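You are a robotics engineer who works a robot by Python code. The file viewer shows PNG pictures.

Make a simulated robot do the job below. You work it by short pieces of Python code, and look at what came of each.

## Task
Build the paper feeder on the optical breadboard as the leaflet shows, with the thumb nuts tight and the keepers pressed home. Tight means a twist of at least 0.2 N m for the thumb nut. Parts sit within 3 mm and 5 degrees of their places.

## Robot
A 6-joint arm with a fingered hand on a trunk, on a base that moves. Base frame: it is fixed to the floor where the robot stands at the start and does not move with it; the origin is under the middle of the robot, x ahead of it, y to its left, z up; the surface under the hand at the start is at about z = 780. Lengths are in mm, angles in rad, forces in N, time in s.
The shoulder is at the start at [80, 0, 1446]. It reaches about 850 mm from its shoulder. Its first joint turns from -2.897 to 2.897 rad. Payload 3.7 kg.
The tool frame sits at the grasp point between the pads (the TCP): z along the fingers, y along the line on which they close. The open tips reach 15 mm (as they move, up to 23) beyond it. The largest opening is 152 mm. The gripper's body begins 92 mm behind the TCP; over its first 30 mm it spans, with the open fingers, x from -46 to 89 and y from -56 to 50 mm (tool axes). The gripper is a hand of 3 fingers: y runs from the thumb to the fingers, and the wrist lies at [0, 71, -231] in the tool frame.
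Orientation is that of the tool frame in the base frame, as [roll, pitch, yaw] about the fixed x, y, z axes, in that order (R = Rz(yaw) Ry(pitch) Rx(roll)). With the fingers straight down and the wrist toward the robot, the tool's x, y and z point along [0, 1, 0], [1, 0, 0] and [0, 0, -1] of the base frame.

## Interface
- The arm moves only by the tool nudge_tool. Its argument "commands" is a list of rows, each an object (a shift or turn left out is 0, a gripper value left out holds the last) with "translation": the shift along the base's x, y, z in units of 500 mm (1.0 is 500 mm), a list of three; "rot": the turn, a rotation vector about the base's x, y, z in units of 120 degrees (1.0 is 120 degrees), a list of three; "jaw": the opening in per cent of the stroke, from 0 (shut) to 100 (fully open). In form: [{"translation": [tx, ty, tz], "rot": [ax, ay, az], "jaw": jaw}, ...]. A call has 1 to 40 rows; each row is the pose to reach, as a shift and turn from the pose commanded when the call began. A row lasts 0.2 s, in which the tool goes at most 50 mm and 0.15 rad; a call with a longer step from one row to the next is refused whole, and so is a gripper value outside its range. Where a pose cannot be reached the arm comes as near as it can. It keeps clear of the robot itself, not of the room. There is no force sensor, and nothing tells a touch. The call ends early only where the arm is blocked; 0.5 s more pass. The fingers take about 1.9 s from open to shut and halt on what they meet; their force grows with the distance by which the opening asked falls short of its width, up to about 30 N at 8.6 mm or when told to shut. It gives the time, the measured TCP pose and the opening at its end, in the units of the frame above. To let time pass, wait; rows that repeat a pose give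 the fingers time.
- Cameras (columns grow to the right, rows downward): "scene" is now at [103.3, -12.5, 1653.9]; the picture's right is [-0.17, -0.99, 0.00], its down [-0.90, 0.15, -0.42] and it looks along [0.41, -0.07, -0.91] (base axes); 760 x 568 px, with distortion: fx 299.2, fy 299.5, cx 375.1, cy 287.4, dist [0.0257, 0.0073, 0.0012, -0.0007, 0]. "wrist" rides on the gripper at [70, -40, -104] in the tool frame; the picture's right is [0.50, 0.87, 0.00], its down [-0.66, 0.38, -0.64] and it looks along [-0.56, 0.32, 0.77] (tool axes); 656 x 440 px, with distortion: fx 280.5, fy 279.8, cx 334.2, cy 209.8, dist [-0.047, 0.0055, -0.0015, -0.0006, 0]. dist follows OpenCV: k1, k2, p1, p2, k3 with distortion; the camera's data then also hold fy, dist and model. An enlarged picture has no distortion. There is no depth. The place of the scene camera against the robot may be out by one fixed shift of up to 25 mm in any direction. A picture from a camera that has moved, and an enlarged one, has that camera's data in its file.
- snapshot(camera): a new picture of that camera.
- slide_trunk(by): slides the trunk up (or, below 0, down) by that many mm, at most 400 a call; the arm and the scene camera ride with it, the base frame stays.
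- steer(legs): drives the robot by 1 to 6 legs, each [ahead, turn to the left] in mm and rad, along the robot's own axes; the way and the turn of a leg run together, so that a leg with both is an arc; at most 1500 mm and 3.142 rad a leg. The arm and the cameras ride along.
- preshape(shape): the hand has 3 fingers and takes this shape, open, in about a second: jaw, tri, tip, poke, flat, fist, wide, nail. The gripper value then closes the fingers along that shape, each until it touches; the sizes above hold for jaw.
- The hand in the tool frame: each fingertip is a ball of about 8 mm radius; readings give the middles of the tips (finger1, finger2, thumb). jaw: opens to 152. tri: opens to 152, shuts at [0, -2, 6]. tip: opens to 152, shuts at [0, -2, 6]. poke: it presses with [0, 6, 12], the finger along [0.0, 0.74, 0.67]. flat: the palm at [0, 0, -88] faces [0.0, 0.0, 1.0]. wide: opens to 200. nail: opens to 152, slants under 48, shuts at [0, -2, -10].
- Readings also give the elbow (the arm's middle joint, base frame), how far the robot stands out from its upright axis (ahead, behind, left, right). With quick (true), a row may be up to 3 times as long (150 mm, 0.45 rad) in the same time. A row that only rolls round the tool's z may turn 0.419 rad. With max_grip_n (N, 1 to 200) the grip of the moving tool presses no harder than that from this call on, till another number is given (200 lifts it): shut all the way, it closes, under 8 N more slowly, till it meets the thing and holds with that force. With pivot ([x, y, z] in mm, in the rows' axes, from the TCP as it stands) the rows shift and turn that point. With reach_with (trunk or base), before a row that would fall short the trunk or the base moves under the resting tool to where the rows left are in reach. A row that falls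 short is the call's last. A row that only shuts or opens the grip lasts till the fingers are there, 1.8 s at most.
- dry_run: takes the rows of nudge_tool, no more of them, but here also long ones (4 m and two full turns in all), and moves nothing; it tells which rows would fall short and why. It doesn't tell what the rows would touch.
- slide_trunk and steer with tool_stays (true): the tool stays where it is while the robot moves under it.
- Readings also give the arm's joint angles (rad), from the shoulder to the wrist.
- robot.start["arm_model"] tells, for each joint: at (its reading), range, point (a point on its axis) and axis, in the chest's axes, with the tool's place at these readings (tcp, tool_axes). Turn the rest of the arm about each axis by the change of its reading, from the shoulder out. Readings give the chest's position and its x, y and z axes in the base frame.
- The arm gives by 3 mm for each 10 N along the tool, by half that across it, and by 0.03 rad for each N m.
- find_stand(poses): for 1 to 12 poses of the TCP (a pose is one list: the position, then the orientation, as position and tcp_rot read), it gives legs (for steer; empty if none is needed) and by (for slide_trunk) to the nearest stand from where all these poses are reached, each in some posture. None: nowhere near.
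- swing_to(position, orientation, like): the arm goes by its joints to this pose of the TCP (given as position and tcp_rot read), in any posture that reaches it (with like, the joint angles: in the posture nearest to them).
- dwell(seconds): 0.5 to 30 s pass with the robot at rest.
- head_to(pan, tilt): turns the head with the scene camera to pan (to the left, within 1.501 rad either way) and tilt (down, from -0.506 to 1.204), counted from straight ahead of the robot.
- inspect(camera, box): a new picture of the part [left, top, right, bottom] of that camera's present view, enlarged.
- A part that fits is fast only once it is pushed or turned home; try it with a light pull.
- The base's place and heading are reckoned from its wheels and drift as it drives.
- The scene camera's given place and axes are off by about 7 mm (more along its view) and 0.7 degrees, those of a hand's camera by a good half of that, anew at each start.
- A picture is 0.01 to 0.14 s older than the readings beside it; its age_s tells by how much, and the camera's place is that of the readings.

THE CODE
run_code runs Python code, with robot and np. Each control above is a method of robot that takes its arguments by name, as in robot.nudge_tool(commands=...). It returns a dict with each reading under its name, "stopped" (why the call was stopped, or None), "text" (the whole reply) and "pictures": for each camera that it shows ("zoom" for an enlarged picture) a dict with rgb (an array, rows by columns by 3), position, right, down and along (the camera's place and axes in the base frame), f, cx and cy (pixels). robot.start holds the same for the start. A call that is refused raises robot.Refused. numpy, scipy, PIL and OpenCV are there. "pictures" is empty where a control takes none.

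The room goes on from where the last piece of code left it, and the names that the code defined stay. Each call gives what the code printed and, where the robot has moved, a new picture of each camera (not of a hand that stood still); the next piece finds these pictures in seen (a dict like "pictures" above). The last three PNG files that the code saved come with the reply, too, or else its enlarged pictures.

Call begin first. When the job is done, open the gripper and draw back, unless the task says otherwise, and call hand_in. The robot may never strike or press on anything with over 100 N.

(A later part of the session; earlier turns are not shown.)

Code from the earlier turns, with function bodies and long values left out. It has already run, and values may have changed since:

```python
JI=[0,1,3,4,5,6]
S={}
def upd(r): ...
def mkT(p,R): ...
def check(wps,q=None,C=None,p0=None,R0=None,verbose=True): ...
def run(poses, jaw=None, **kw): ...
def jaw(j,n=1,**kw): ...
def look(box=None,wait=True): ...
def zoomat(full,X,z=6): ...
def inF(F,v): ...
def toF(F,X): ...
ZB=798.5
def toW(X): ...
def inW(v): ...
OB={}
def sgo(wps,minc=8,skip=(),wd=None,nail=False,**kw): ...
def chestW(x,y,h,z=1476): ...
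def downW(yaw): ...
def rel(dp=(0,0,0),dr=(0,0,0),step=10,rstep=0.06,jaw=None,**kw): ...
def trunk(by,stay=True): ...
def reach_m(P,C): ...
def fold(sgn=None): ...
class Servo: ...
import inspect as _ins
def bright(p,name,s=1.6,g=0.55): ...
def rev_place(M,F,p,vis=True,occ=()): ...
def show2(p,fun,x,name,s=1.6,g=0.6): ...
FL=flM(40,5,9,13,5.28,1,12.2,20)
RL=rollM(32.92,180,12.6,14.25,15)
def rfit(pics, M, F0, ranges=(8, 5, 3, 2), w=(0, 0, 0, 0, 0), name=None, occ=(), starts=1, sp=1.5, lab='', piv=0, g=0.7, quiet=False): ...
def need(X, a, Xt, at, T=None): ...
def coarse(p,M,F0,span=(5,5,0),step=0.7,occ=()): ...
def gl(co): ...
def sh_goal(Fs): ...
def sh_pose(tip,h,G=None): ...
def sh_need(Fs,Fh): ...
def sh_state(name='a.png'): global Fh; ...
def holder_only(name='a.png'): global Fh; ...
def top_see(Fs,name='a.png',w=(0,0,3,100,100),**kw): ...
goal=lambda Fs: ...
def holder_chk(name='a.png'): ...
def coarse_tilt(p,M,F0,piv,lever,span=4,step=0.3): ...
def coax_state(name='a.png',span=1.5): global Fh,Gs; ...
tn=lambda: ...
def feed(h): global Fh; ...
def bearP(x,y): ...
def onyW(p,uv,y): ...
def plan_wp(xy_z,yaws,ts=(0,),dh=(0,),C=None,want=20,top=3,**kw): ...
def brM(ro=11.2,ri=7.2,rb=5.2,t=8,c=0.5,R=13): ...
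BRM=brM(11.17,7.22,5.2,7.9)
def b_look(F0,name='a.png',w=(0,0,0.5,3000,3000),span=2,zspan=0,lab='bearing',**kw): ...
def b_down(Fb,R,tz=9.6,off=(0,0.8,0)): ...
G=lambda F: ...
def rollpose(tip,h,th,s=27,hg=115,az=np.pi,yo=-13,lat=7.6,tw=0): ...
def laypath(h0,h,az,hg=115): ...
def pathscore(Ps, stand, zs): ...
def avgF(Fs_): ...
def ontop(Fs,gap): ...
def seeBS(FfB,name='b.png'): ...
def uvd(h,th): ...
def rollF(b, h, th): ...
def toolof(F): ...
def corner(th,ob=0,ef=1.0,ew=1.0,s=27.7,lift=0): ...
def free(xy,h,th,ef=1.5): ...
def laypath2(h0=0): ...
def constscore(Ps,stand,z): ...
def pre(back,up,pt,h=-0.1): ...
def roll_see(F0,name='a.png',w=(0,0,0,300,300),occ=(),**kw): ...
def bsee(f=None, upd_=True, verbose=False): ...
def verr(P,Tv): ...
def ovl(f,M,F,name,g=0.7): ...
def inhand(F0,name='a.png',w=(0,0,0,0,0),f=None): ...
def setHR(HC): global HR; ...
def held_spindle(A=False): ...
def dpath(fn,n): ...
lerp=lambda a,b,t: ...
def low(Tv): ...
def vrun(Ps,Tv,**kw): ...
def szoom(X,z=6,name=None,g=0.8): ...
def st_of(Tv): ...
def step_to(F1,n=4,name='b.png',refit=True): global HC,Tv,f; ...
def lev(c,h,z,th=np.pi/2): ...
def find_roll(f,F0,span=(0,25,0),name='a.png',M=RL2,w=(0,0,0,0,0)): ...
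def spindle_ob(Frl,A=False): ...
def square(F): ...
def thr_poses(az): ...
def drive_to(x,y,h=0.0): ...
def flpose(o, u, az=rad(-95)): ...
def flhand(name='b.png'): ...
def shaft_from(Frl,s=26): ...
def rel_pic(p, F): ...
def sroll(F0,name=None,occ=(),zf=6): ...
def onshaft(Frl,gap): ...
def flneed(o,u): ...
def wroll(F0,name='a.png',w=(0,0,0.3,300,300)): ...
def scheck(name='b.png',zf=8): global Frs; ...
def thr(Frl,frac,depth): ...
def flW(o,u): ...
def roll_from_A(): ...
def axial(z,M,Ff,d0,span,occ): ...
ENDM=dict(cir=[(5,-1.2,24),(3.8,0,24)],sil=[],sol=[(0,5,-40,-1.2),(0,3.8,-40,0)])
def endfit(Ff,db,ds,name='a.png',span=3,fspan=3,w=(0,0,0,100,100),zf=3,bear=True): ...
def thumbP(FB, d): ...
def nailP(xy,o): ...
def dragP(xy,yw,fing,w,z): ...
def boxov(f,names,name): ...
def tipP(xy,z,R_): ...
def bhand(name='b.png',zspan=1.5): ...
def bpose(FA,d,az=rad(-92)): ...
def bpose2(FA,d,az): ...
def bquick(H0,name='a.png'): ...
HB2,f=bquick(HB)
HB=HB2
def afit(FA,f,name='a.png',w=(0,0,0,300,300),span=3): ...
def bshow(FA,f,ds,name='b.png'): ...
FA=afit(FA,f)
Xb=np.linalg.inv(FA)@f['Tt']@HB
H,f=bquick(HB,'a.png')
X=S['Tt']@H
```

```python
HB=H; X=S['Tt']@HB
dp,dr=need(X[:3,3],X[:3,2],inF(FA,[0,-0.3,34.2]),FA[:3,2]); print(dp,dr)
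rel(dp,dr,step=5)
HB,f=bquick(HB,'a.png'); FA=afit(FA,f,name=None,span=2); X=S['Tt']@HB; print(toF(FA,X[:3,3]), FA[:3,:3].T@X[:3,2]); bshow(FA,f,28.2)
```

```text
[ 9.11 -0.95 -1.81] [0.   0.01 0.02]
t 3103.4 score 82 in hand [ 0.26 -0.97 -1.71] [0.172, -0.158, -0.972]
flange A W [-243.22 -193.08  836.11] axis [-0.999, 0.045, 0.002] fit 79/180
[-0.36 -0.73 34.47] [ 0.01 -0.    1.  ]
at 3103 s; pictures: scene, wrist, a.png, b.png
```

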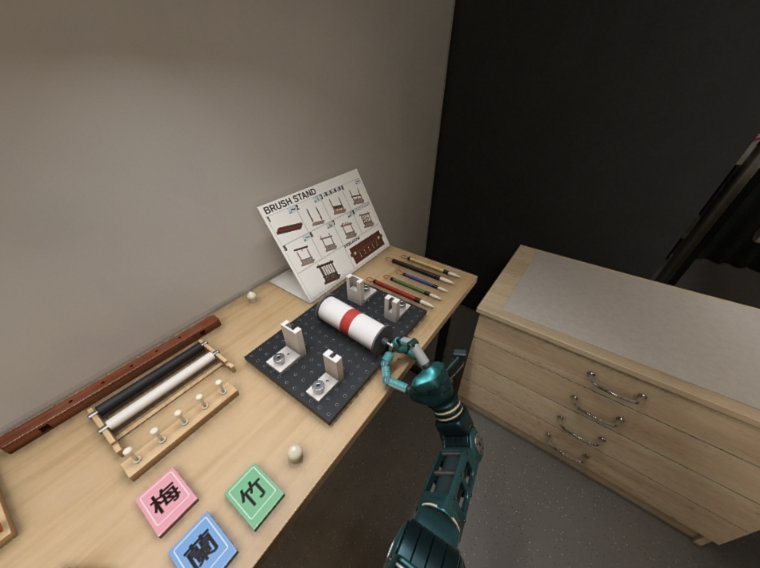

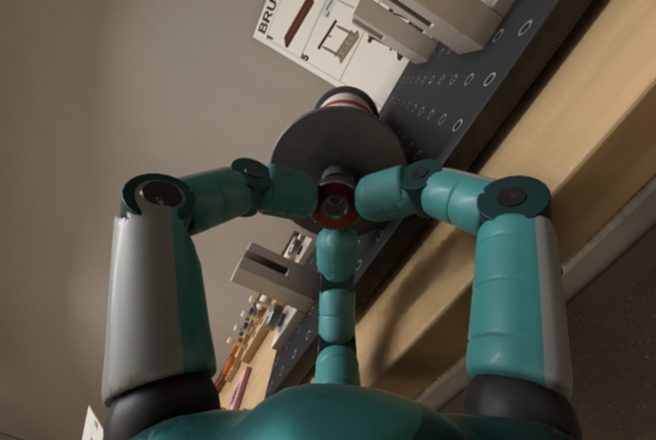

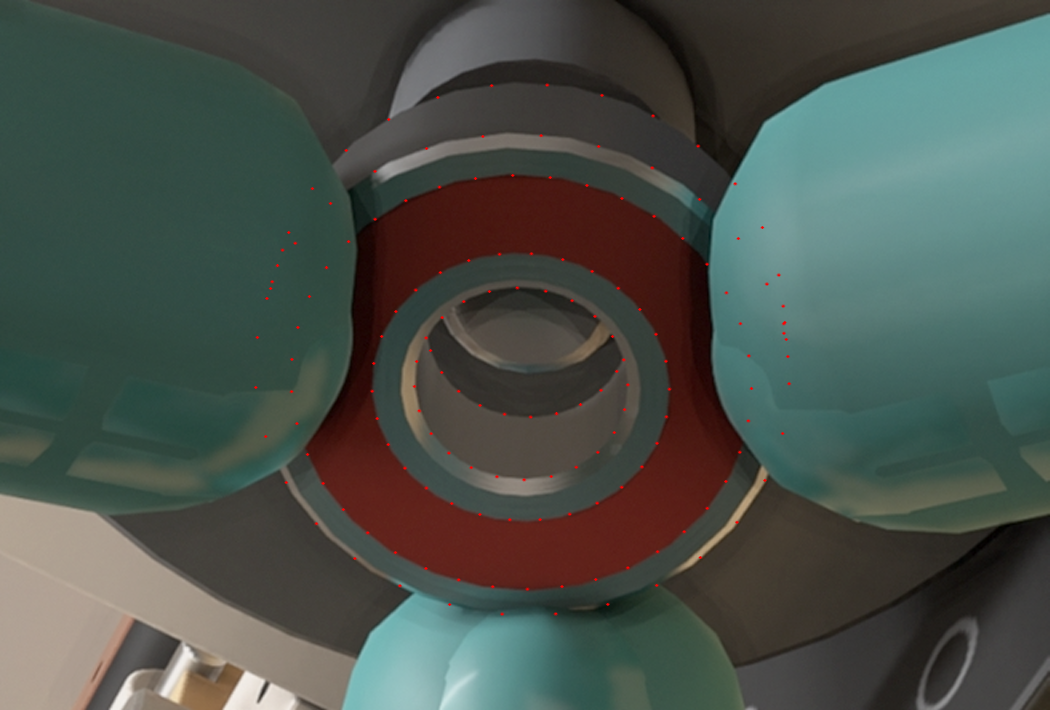

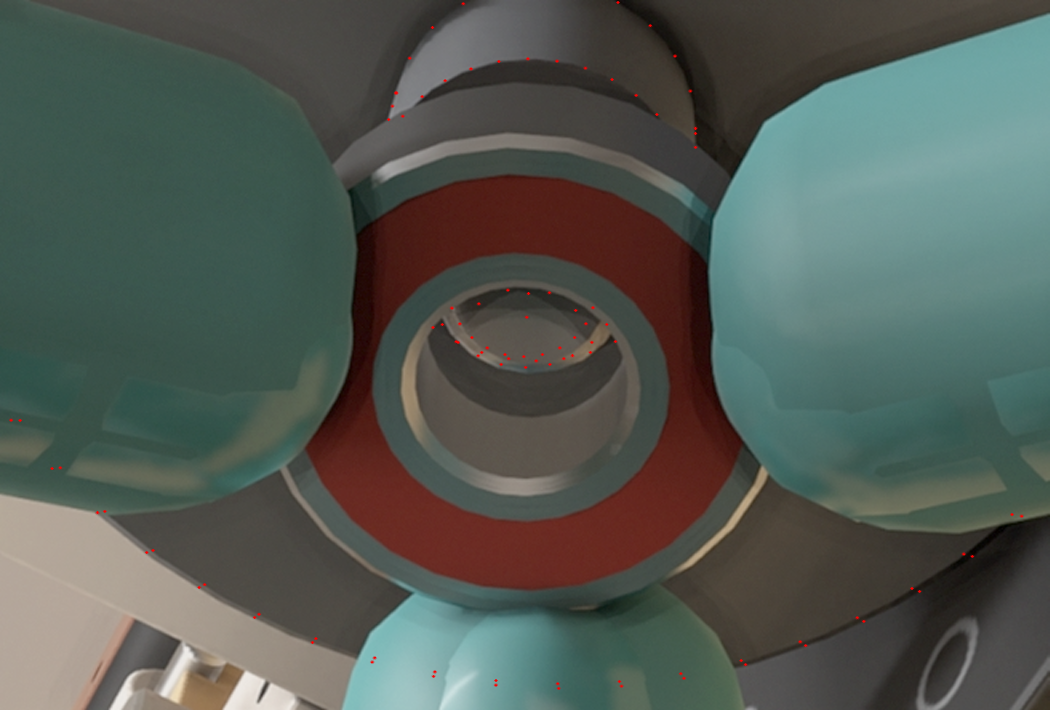

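```python
X=S['Tt']@HB
dp,dr=need(X[:3,3],X[:3,2],inF(FA,[0,-0.4,28.5]),X[:3,2]); print(dp,dr)
rel(dp,(0,0,0),step=1.5)
HB2,f=bquick(HB,'a.png'); HB_old=HB; HB=HB2; FA=afit(FA,f,name=None,span=2); X=S['Tt']@HB; print(toF(FA,X[:3,3]), FA[:3,:3].T@X[:3,2]); bshow(FA,f,28.2)
```

```text
[ 5.82 -1.4   0.32] [0. 0. 0.]
t 3104.7 score 85 in hand [ 0.22 -0.93 -1.56] [0.164, -0.154, -0.974]
flange A W [-242.08 -193.01  835.97] axis [-0.999, 0.043, 0.002] fit 55/164
[-0.   -0.3  27.65] [ 0.   -0.01  1.  ]
at 3105 s; pictures: scene, wrist, a.png, b.png
```

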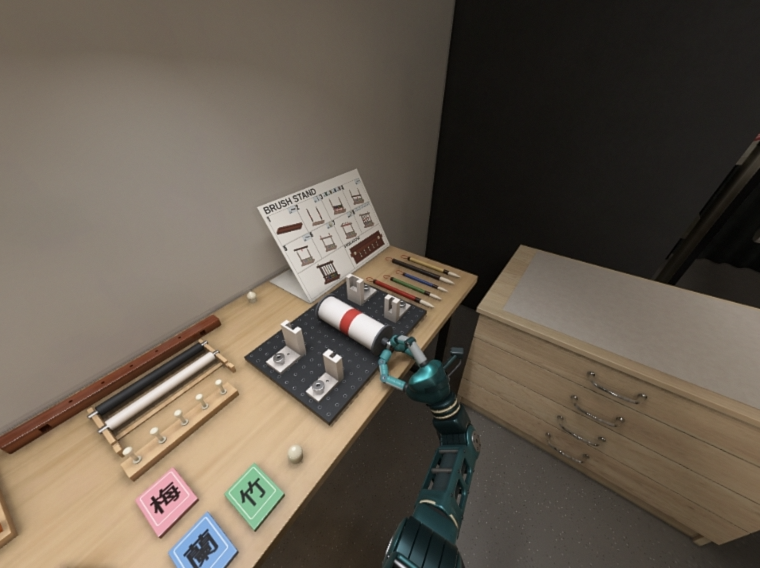

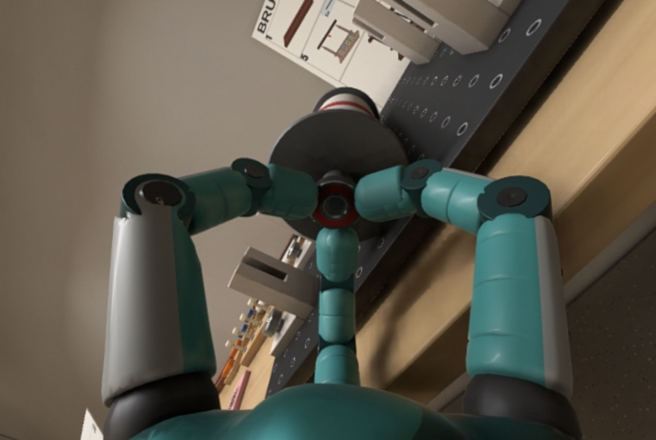

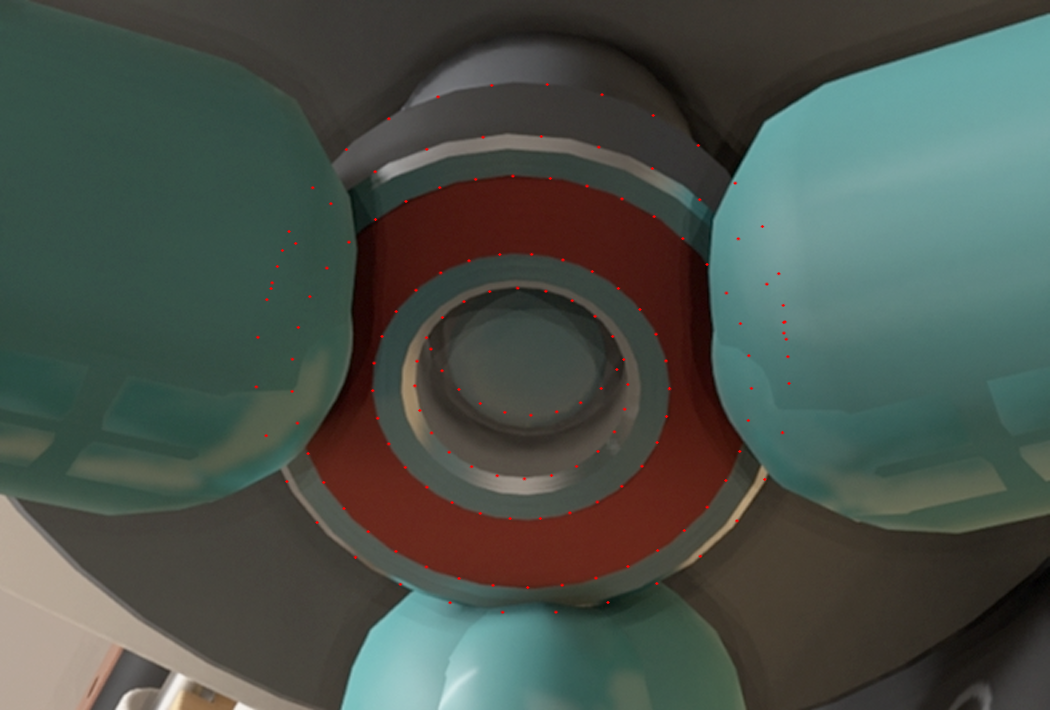

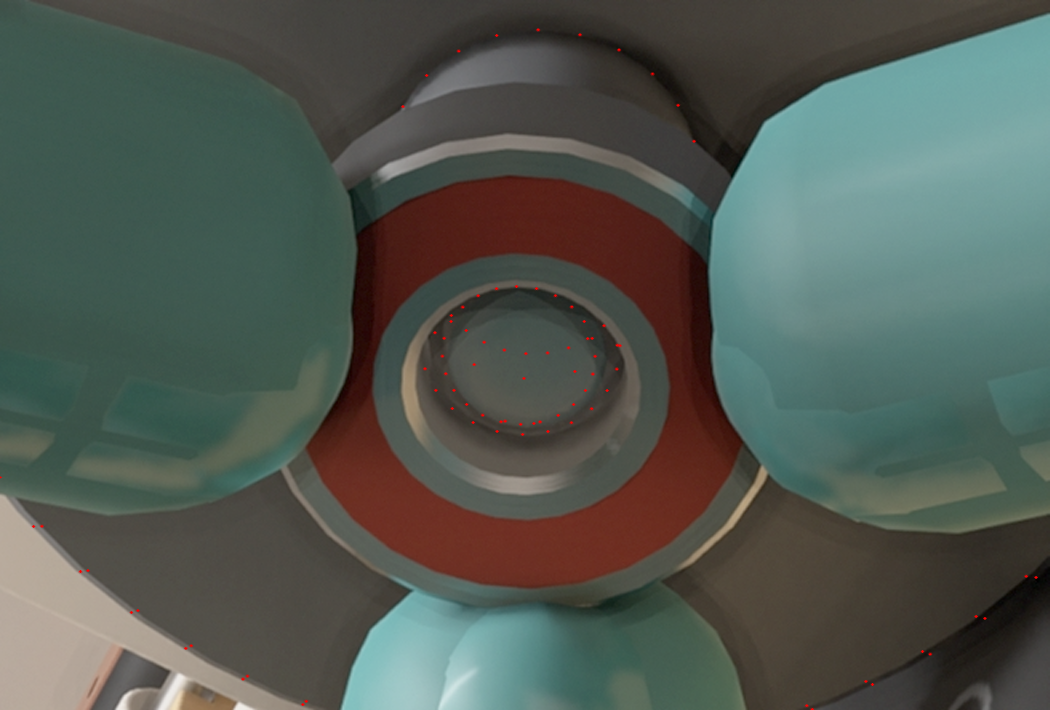

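```python
X=S['Tt']@HB
dp,dr=need(X[:3,3],X[:3,2],inF(FA,[0,-0.3,22.2]),X[:3,2]); print(dp,dr)
rel(dp,(0,0,0),step=1.5)
HB2,f=bquick(HB,'a.png'); HB_old=HB; HB=HB2; FA=afit(FA,f,name=None,span=2); X=S['Tt']@HB; print(toF(FA,X[:3,3]), FA[:3,:3].T@X[:3,2]); bshow(FA,f,28.2)
sz=szoom(X[:3,3],6,'c.png')
```

```text
[ 5.37 -0.96 -0.01] [0. 0. 0.]
t 3106.0 score 69 in hand [ 0.3  -0.99 -1.71] [0.167, -0.157, -0.973]
flange A W [-242.74 -193.46  836.17] axis [-0.999, 0.043, 0.002] fit 46/159
[-0.25 -0.71 22.48] [ 0.   -0.01  1.  ]
at 3106 s; pictures: scene, wrist, a.png, b.png, c.png
```

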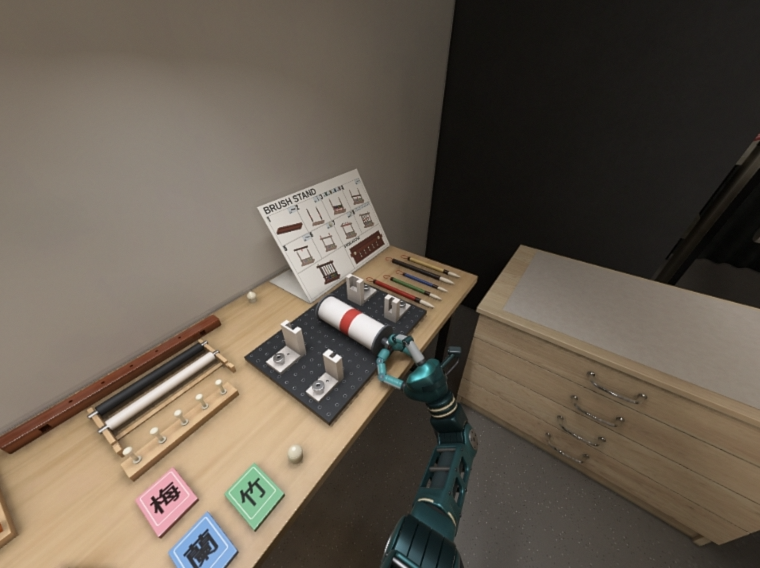

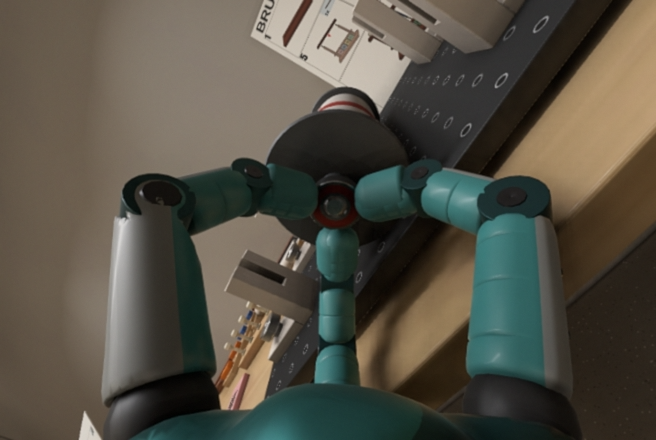

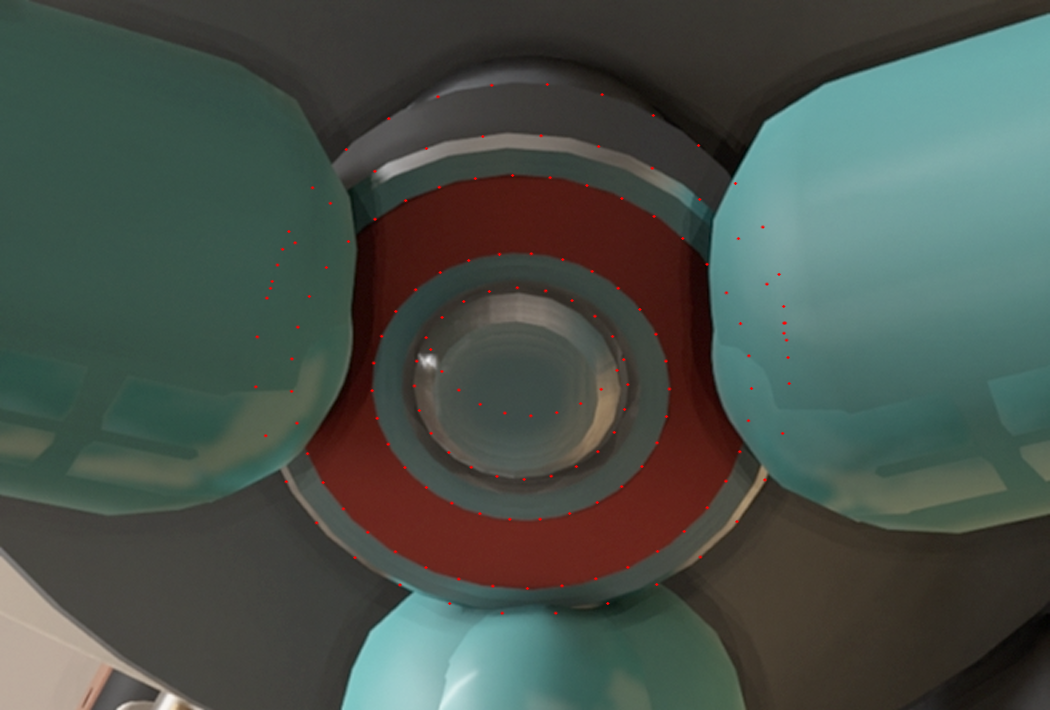

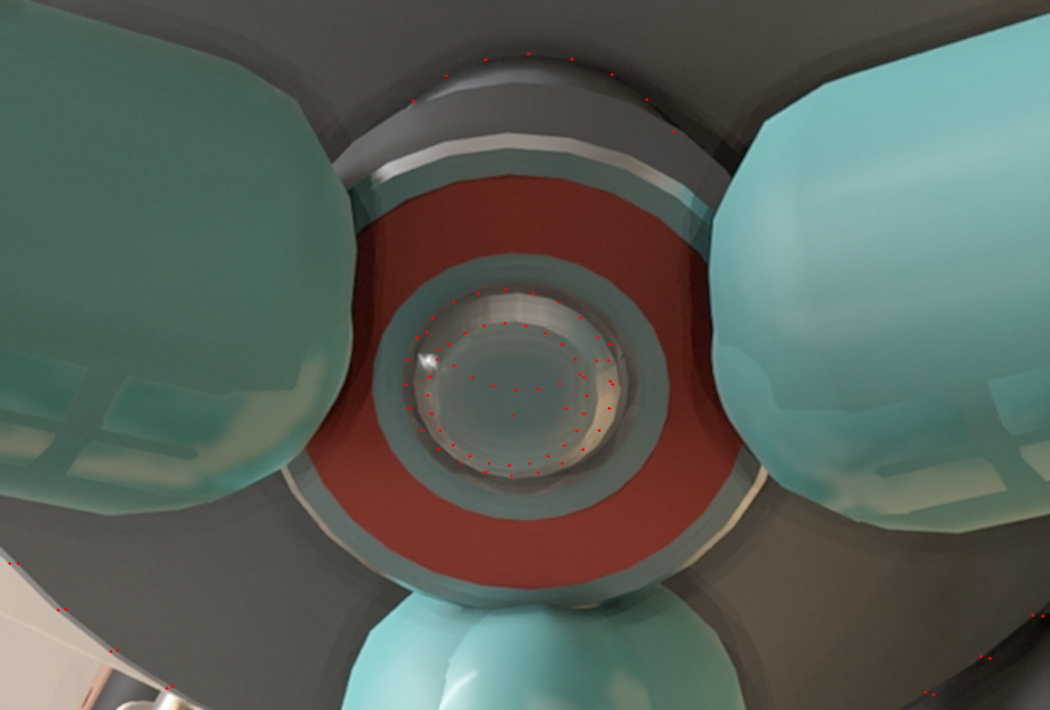

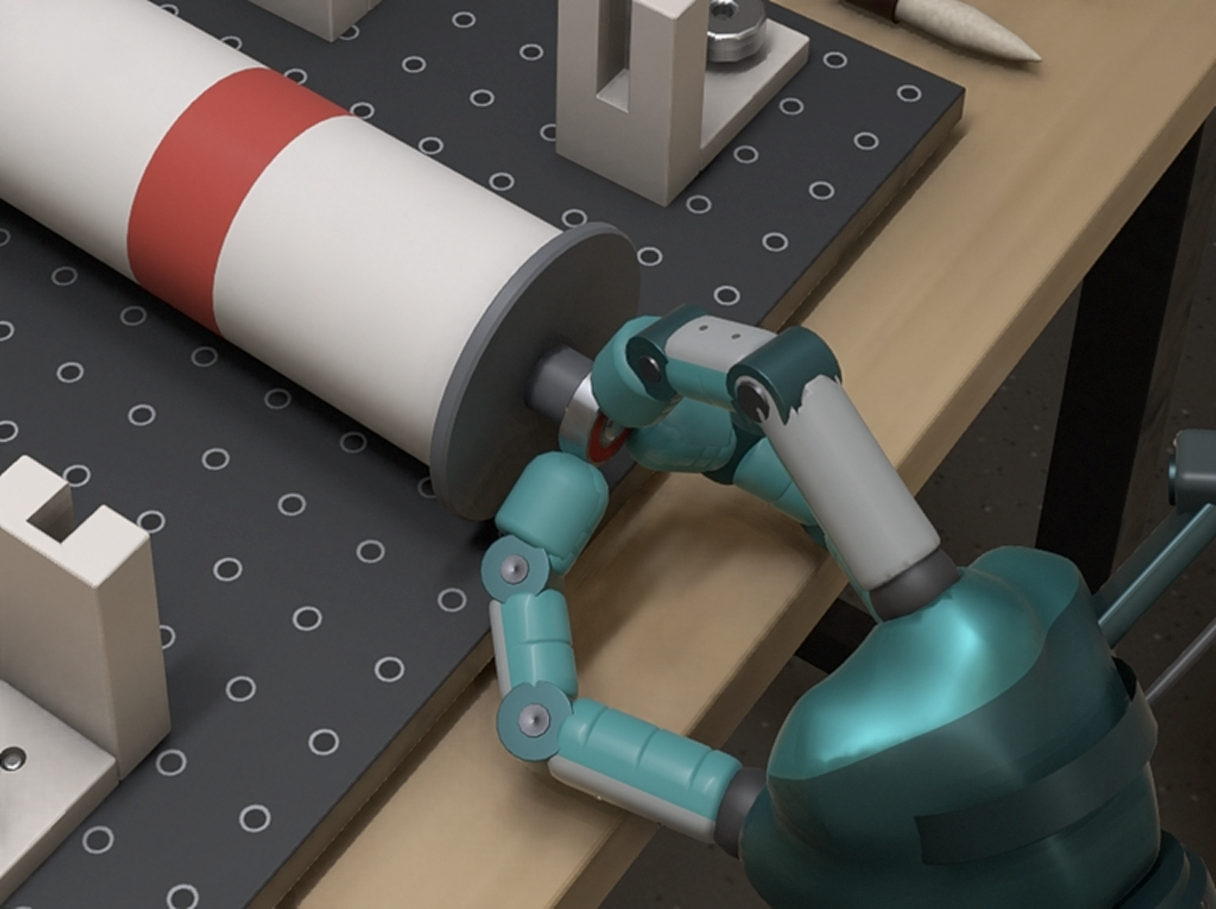

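```python
print(S['w'])
rel(-FA[:3,2]*0.8,step=1)
w0=S['w']; j=(w0+7)/152*100; print(w0,j)
jaw(j,3); print(S['w'])
f=look(wait=False); z=zoomat(f,inF(FA,[0,0,22]),4); bright(z,'a.png',g=0.8)
sz=szoom(X[:3,3],6,'c.png')
```

```text
21.0
21.0 18.421052631578945
28.1
at 3108 s; pictures: scene, wrist, a.png, c.png
```

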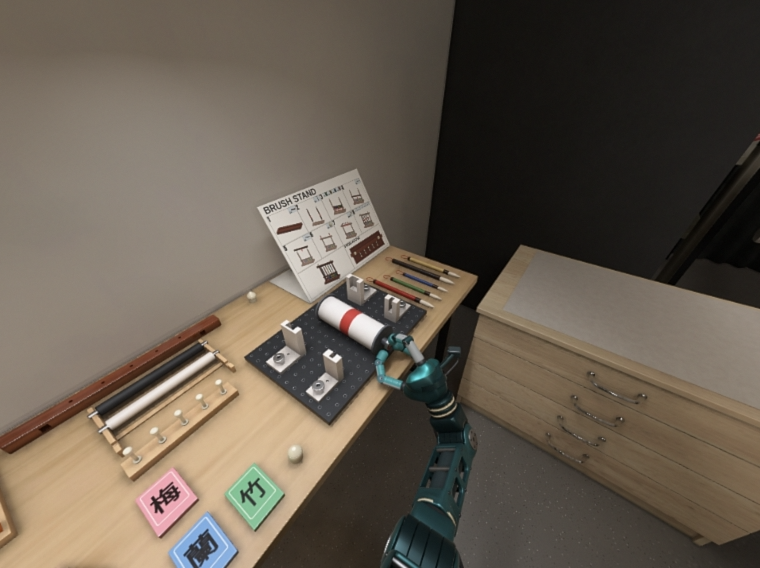

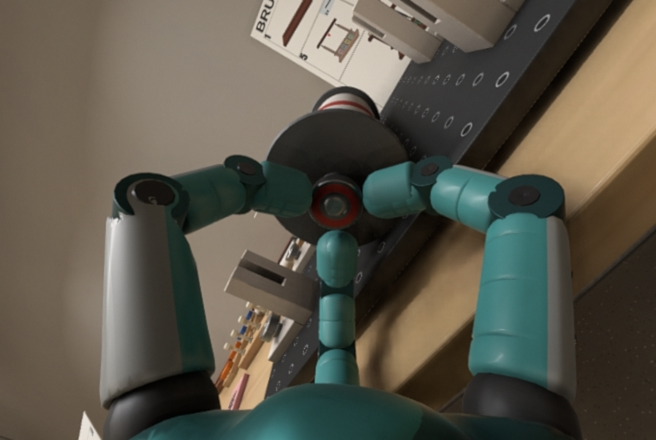

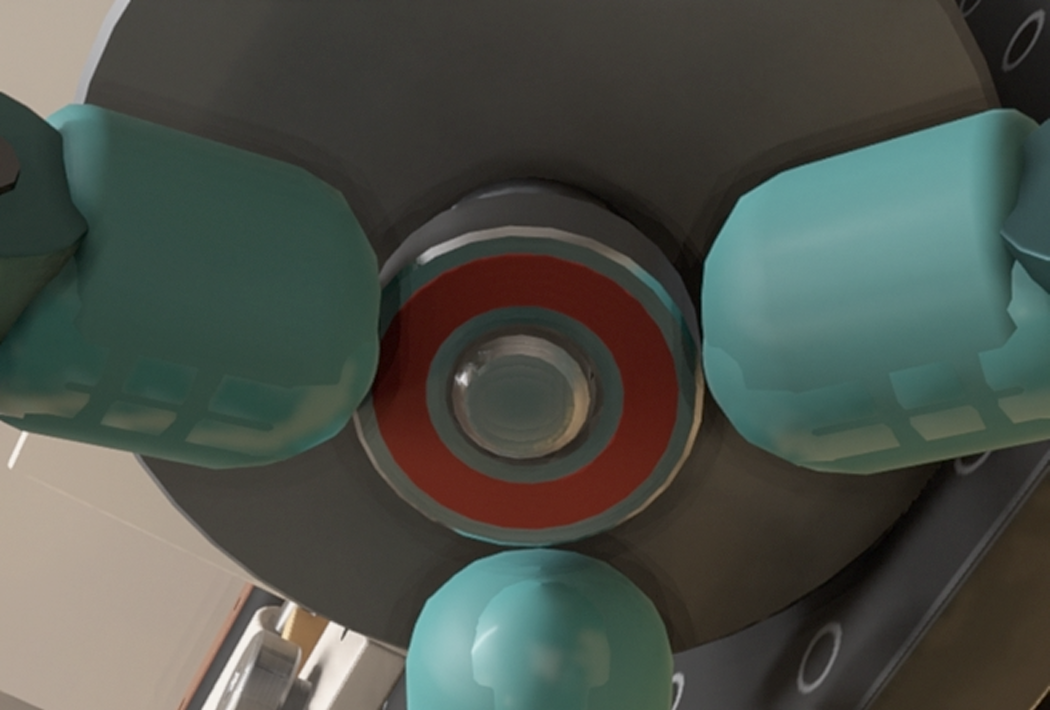

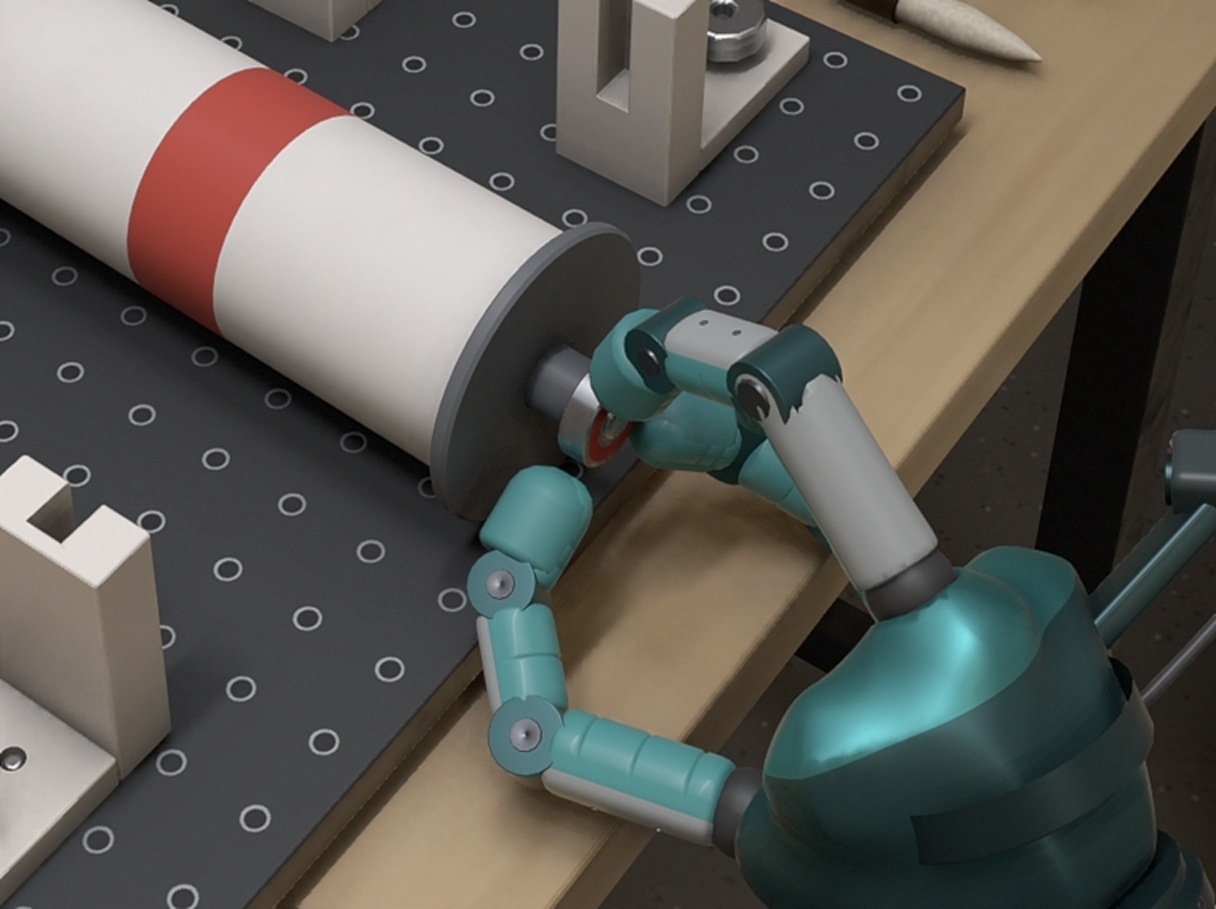

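```python
rel(FA[:3,2]*30,step=6)
FA,dbA,dsA=endfit(FA,22.2,28.2,name='a.png',span=2,fspan=2)
sz=szoom(X[:3,3],6,'c.png')
```

```text
flange W [-242.38 -192.45  836.66] axis [-0.999, 0.043, 0.006] fit 99/239
bearing off hub 2.0  shaft past hub 11.3  proud 1.3
at 3110 s; pictures: scene, wrist, a.png, c.png
```

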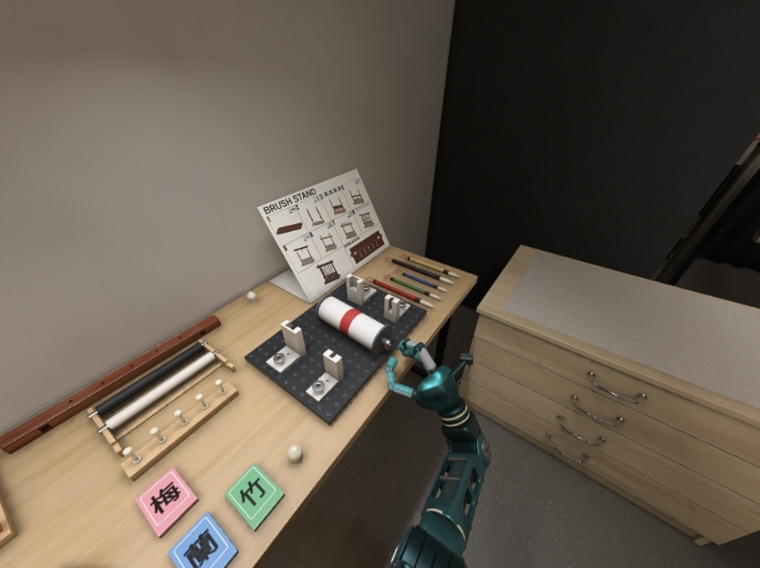

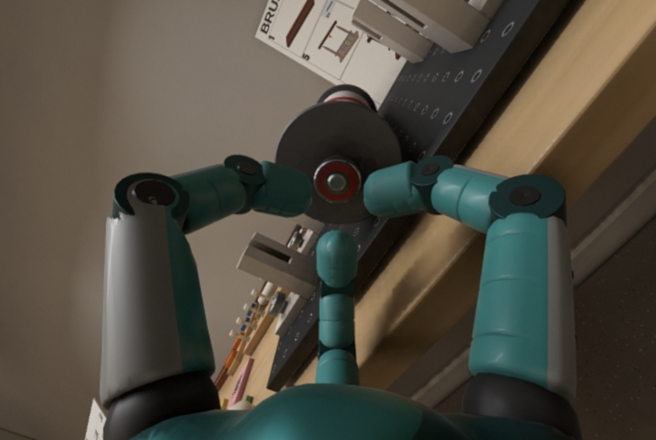

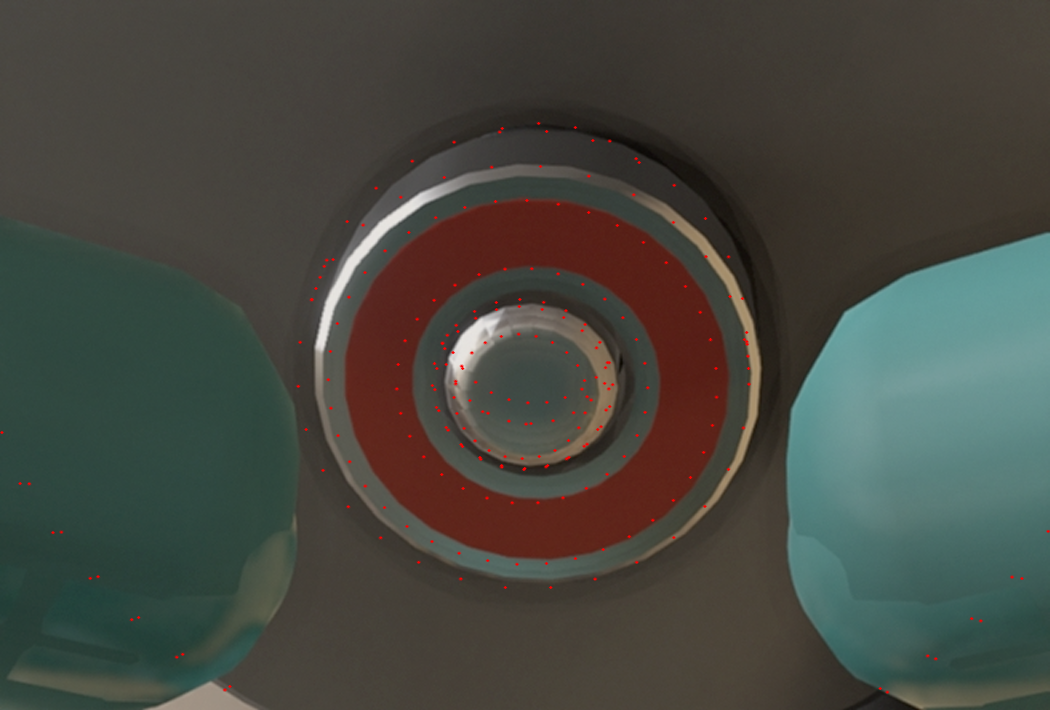

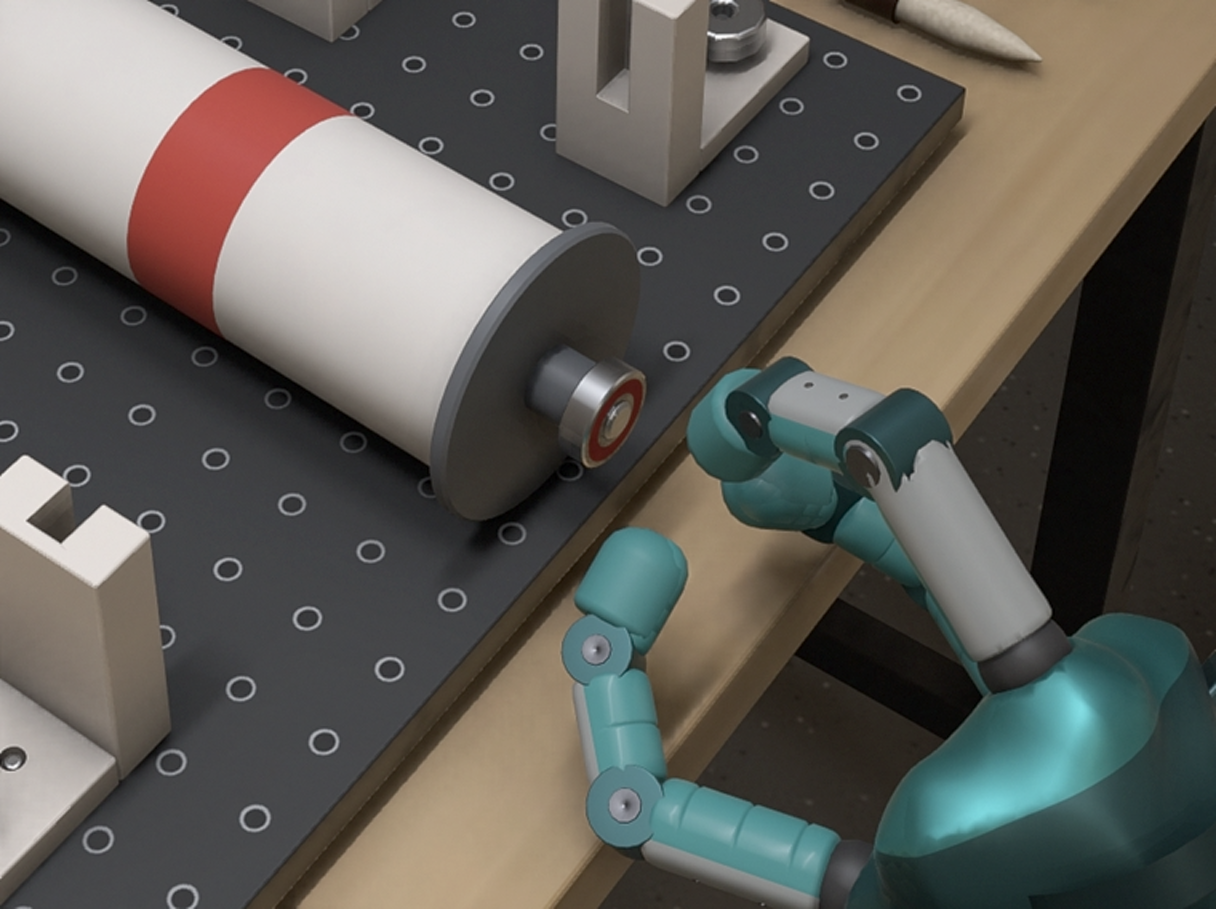

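```python
def sendfit(Ff,db,ds,name='a.png',fspan=6):
    z=szoom(inF(Ff,[0,0,0]),6); occ=[(RL,Ff@mkT([0,0,-90],np.eye(3)))]
    Ff=square(rfit([z],FL,coarse(z,FL,Ff,(fspan,fspan,fspan),1.0,occ=occ),ranges=(6,3,2),w=(0,0,0,100,100),lab='flange',starts=3,sp=0.5,occ=occ))
    T=lambda d: Ff@mkT([0,0,d],np.eye(3)); oc=[(FL,Ff)]
    db=axial(z,BRM,Ff,db,3,oc); db=axial(z,BRM,Ff,db,0.5,oc); oc=oc+[(BRM,T(db))]
    ds=axial(z,ENDM,Ff,ds,3,oc)
    def fun(x,p,vis):
        parts=[rev_place(FL,Ff,p,True,occ+oc[1:]),rev_place(ENDM,T(ds),p,True,oc),rev_place(BRM,T(db),p,True,oc[:1])]
        return tuple(np.concatenate([a[i] for a in parts]) for i in range(3))
    if name: show2(z,fun,np.zeros(5),name,g=0.8)
    print('bearing off hub %.1f  shaft past hub %.1f  proud %.1f'%(db-22,ds-18,ds-db-4)); return Ff,db,ds
_=sendfit(FA,22.2,28.2)
```

```text
flange W [-235.05 -201.65  838.83] axis [-0.999, 0.043, -0.0] fit 91/171
bearing off hub 0.9  shaft past hub 9.7  proud 0.8
at 3110 s; pictures: a.png
```

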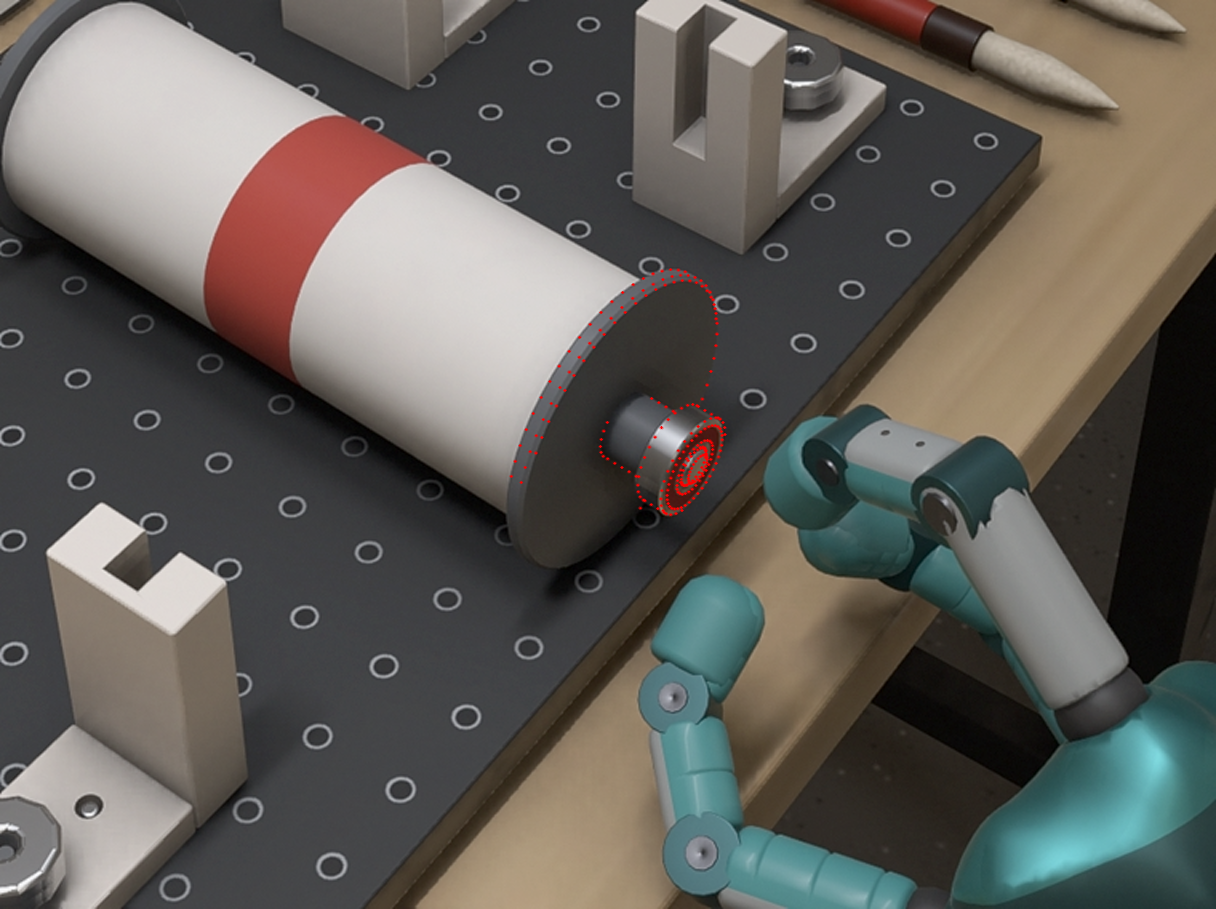

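```python
S['held']=None
print(toW(S['p']), S['q'][JI])
wps=[(S['p']+FA[:3,2]*85+[0,0,10],S['R'])]
print(check(wps)[:2]); sgo(wps,minc=5,nail=True,step=20)
trunk(349,False); print(toW(S['p']),S['C'][2,3])
fold()
upd(robot.head_to(pan=0,tilt=0.998)); print(S['q'][JI])
```

```text
[-289.57 -189.39  834.8 ] [ 1.46  0.46  0.84  2.47 -1.56  1.22]
wp [ 169. -586.  845.] q [ 1.66  0.43  0.93  2.43 -1.64  1.41] marg 0.37 elbow [  31. -268.  828.] wrist [ -33. -508.  740.]
margin 0.37 jump 0.04
(np.float64(0.37057897365868575), np.float64(0.0370327551763987))
clear: table 17(f21@0), shaft 31(f20@0), board 40(f21@0)
[-375.  -188.8 1194.9] 1472.8
clear: 
[ 0.29 -0.06  2.46  0.78 -1.85  2.17]
at 3126 s; pictures: scene, wrist
```

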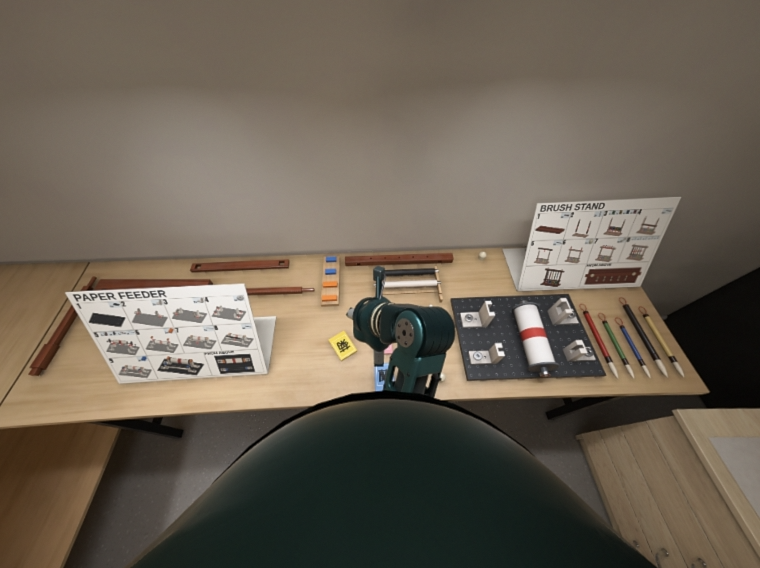

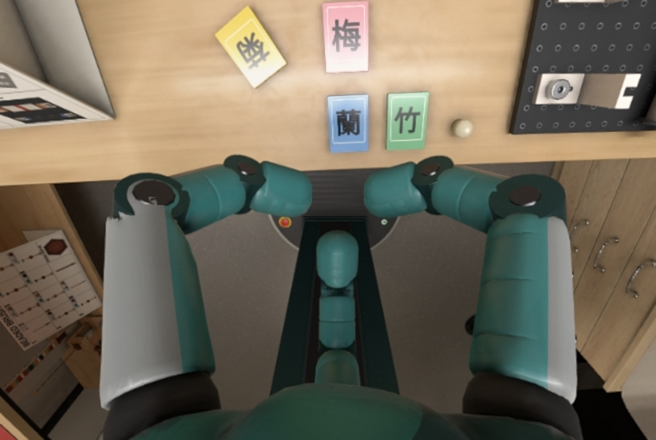

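```python
print(list(OB.keys()))
def spath(y0,y1,n=7):
    c0=np.array([-152.5,-197]); c1=np.array([-75,-187.5]); P=[]
    def ps(c,yw,z): 
        R_=downW(yw); return (inW([c[0],c[1],z])-R_@[0,-22.5,7],R_)
    P+=[ps(c0,y0,z) for z in (ZB+40,ZB+90)]
    P+=[ps(c0+(c1-c0)*u,y0+(y1-y0)*u,ZB+140) for u in np.linspace(0,1,n)]
    P+=[ps(c1,y1,z) for z in (ZB+100,ZB+60)]
    return P
res=[]
for y0,y1 in [(np.pi/2-0.044,np.pi),(np.pi/2-0.044,0),(-np.pi/2-0.044,-np.pi),(-np.pi/2-0.044,0)]:
    P=spath(y0,y1)
    for sx in (-560,-600,-640):
        for sy in range(-320,301,60):
            for tz in (1290,1350,1410,1470):
                C=chestW(sx,sy,0,tz); ms=[]
                for p in P:
                    m=reach_m(p,C); ms.append(m)
                    if m[0]<0.1: break
                else:
                    qs=np.array([m[1] for m in ms]); res.append((min(m[0] for m in ms),np.abs(np.diff(qs,axis=0)).max(),y0,y1,sx,sy,tz,qs[0][6],qs[-1][6]))
res=[r for r in res if r[1]<0.8]; res.sort(reverse=True)
for k in set((round(r[2],1),round(r[3],1)) for r in res):
    print(k); 
    for r in [r for r in res if (round(r[2],1),round(r[3],1))==k][:8]: print('  ',np.round(r,2).tolist())
```

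```text
['table', 'wall', 'desk2', 'board', 'leaf1', 'leaf2', 'leaf2s', 'bar1', 'bar2', 'plate', 'post2', 'krack', 'fin1', 'fin2', 'brushes', 'cards', 'TRf', 'TR', 'TRs', 'd2box', 'TLf', 'TL', 'TLs', 'SRf', 'SR', 'SRs', 'SLf', 'SL', 'SLs', 'tenon', 'rail0', 'rail1', 'strut0', 'strut1', 'white', 'black', 'pegb', 'pegs', 'optic', 'post1', 'post1b', 'post1t', 'leaf1b', 'gus0', 'gus1', 'roll', 'flB', 'shaft', 'flA']
at 3126 s; pictures: none, as the robot has not moved
```

```python
yaws=np.arange(-4,4)*np.pi/4
def ps(c,yw,z): 
    R_=downW(yw); return (inW([c[0],c[1],z])-R_@[0,-22.5,7],R_)
print(yaws.round(2))
for sx,sy in [(-560,-300),(-560,-187),(-560,-55),(-600,150),(-680,-187),(-560,279)]:
  for tz in (1300,1400,1470):
    C=chestW(sx,sy,0,tz)
    print(sx,sy,tz,[round(float(reach_m(ps((-152.5,-197),y,ZB+40),C)[0]),2) for y in yaws],[round(float(reach_m(ps((-75,-187.5),y,ZB+100),C)[0]),2) for y in yaws])
```

```text
[-3.14 -2.36 -1.57 -0.79  0.    0.79  1.57  2.36]
-560 -300 1300 [0.11, 0.13, 0.04, -0.35, -0.62, -0.58, -0.27, 0.13] [0.11, 0.28, -0.02, -0.37, -0.62, -0.56, -0.27, 0.09]
-560 -300 1400 [0.03, 0.05, 0.24, -0.08, -0.27, -0.25, -0.0, 0.19] [0.19, 0.3, 0.23, -0.12, -0.27, -0.25, -0.03, 0.36]
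-560 -300 1470 [0.04, 0.06, 0.25, 0.17, 0.06, 0.07, 0.23, 0.2] [0.25, 0.28, 0.43, 0.13, -9.0, 0.08, 0.19, 0.4]
-560 -187 1300 [-0.1, 0.15, -0.16, -0.52, -0.68, -0.49, -0.12, 0.14] [-0.14, 0.17, -0.17, -0.51, -0.69, -0.51, -0.17, 0.17]
-560 -187 1400 [-0.09, 0.07, 0.11, -0.21, -0.32, -0.19, 0.14, 0.06] [-0.14, 0.31, 0.07, -0.24, -0.34, -0.24, 0.07, 0.31]
-560 -187 1470 [-0.08, 0.09, 0.3, 0.06, -0.01, 0.07, 0.29, 0.07] [-0.14, 0.29, 0.27, 0.03, 0.02, 0.03, 0.27, 0.29]
-560 -55 1300 [0.16, 0.09, -0.3, -0.58, -0.57, -0.29, 0.11, 0.15] [0.15, 0.08, -0.27, -0.56, -0.59, -0.34, 0.01, 0.28]
-560 -55 1400 [0.08, 0.25, -0.02, -0.23, -0.23, -0.01, 0.25, 0.07] [0.24, 0.34, -0.03, -0.23, -0.24, -0.09, 0.26, 0.31]
-560 -55 1470 [0.09, 0.27, 0.22, 0.12, 0.12, 0.23, 0.26, 0.09] [0.27, 0.43, 0.2, -9.0, -9.0, 0.16, 0.46, 0.29]
-600 150 1300 [0.52, 0.2, -9.0, -9.0, -9.0, 0.18, 0.5, -0.11] [0.52, 0.26, -9.0, -9.0, -9.0, 0.16, 0.43, 0.0]
-600 150 1400 [0.6, 0.04, -9.0, -9.0, -9.0, -9.0, 0.62, -0.1] [0.69, -9.0, -9.0, -9.0, -9.0, -9.0, 0.57, 0.04]
-600 150 1470 [0.33, -9.0, -9.0, -9.0, -9.0, -9.0, 0.28, -0.08] [0.35, -9.0, -9.0, -9.0, -9.0, -9.0, -9.0, 0.09]
-680 -187 1300 [-0.11, 0.4, 0.03, -0.24, -0.31, -0.23, 0.05, 0.42] [-0.14, 0.39, 0.1, -9.0, -9.0, -9.0, 0.1, 0.39]
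-680 -187 1400 [-0.11, 0.42, 0.32, -9.0, -9.0, -9.0, 0.34, 0.41] [-0.14, 0.67, 0.29, -9.0, -9.0, -9.0, 0.29, 0.67]
-680 -187 1470 [-0.1, 0.46, 0.05, -9.0, -9.0, -9.0, 0.15, 0.45] [-0.14, 0.58, -9.0, -9.0, -9.0, -9.0, -9.0, 0.58]
-560 279 1300 [0.53, -9.0, -9.0, -9.0, -9.0, -9.0, 0.59, 0.09] [0.44, -9.0, -9.0, -9.0, -9.0, -9.0, 0.55, -0.06]
-560 279 1400 [-9.0, -9.0, -9.0, -9.0, -9.0, -9.0, 0.22, 0.18] [-9.0, -9.0, -9.0, -9.0, -9.0, -9.0, -9.0, -0.03]
-560 279 1470 [-9.0, -9.0, -9.0, -9.0, -9.0, -9.0, -9.0, -9.0] [-9.0, -9.0, -9.0, -9.0, -9.0, -9.0, -9.0, -9.0]
at 3126 s; pictures: none, as the robot has not moved
```

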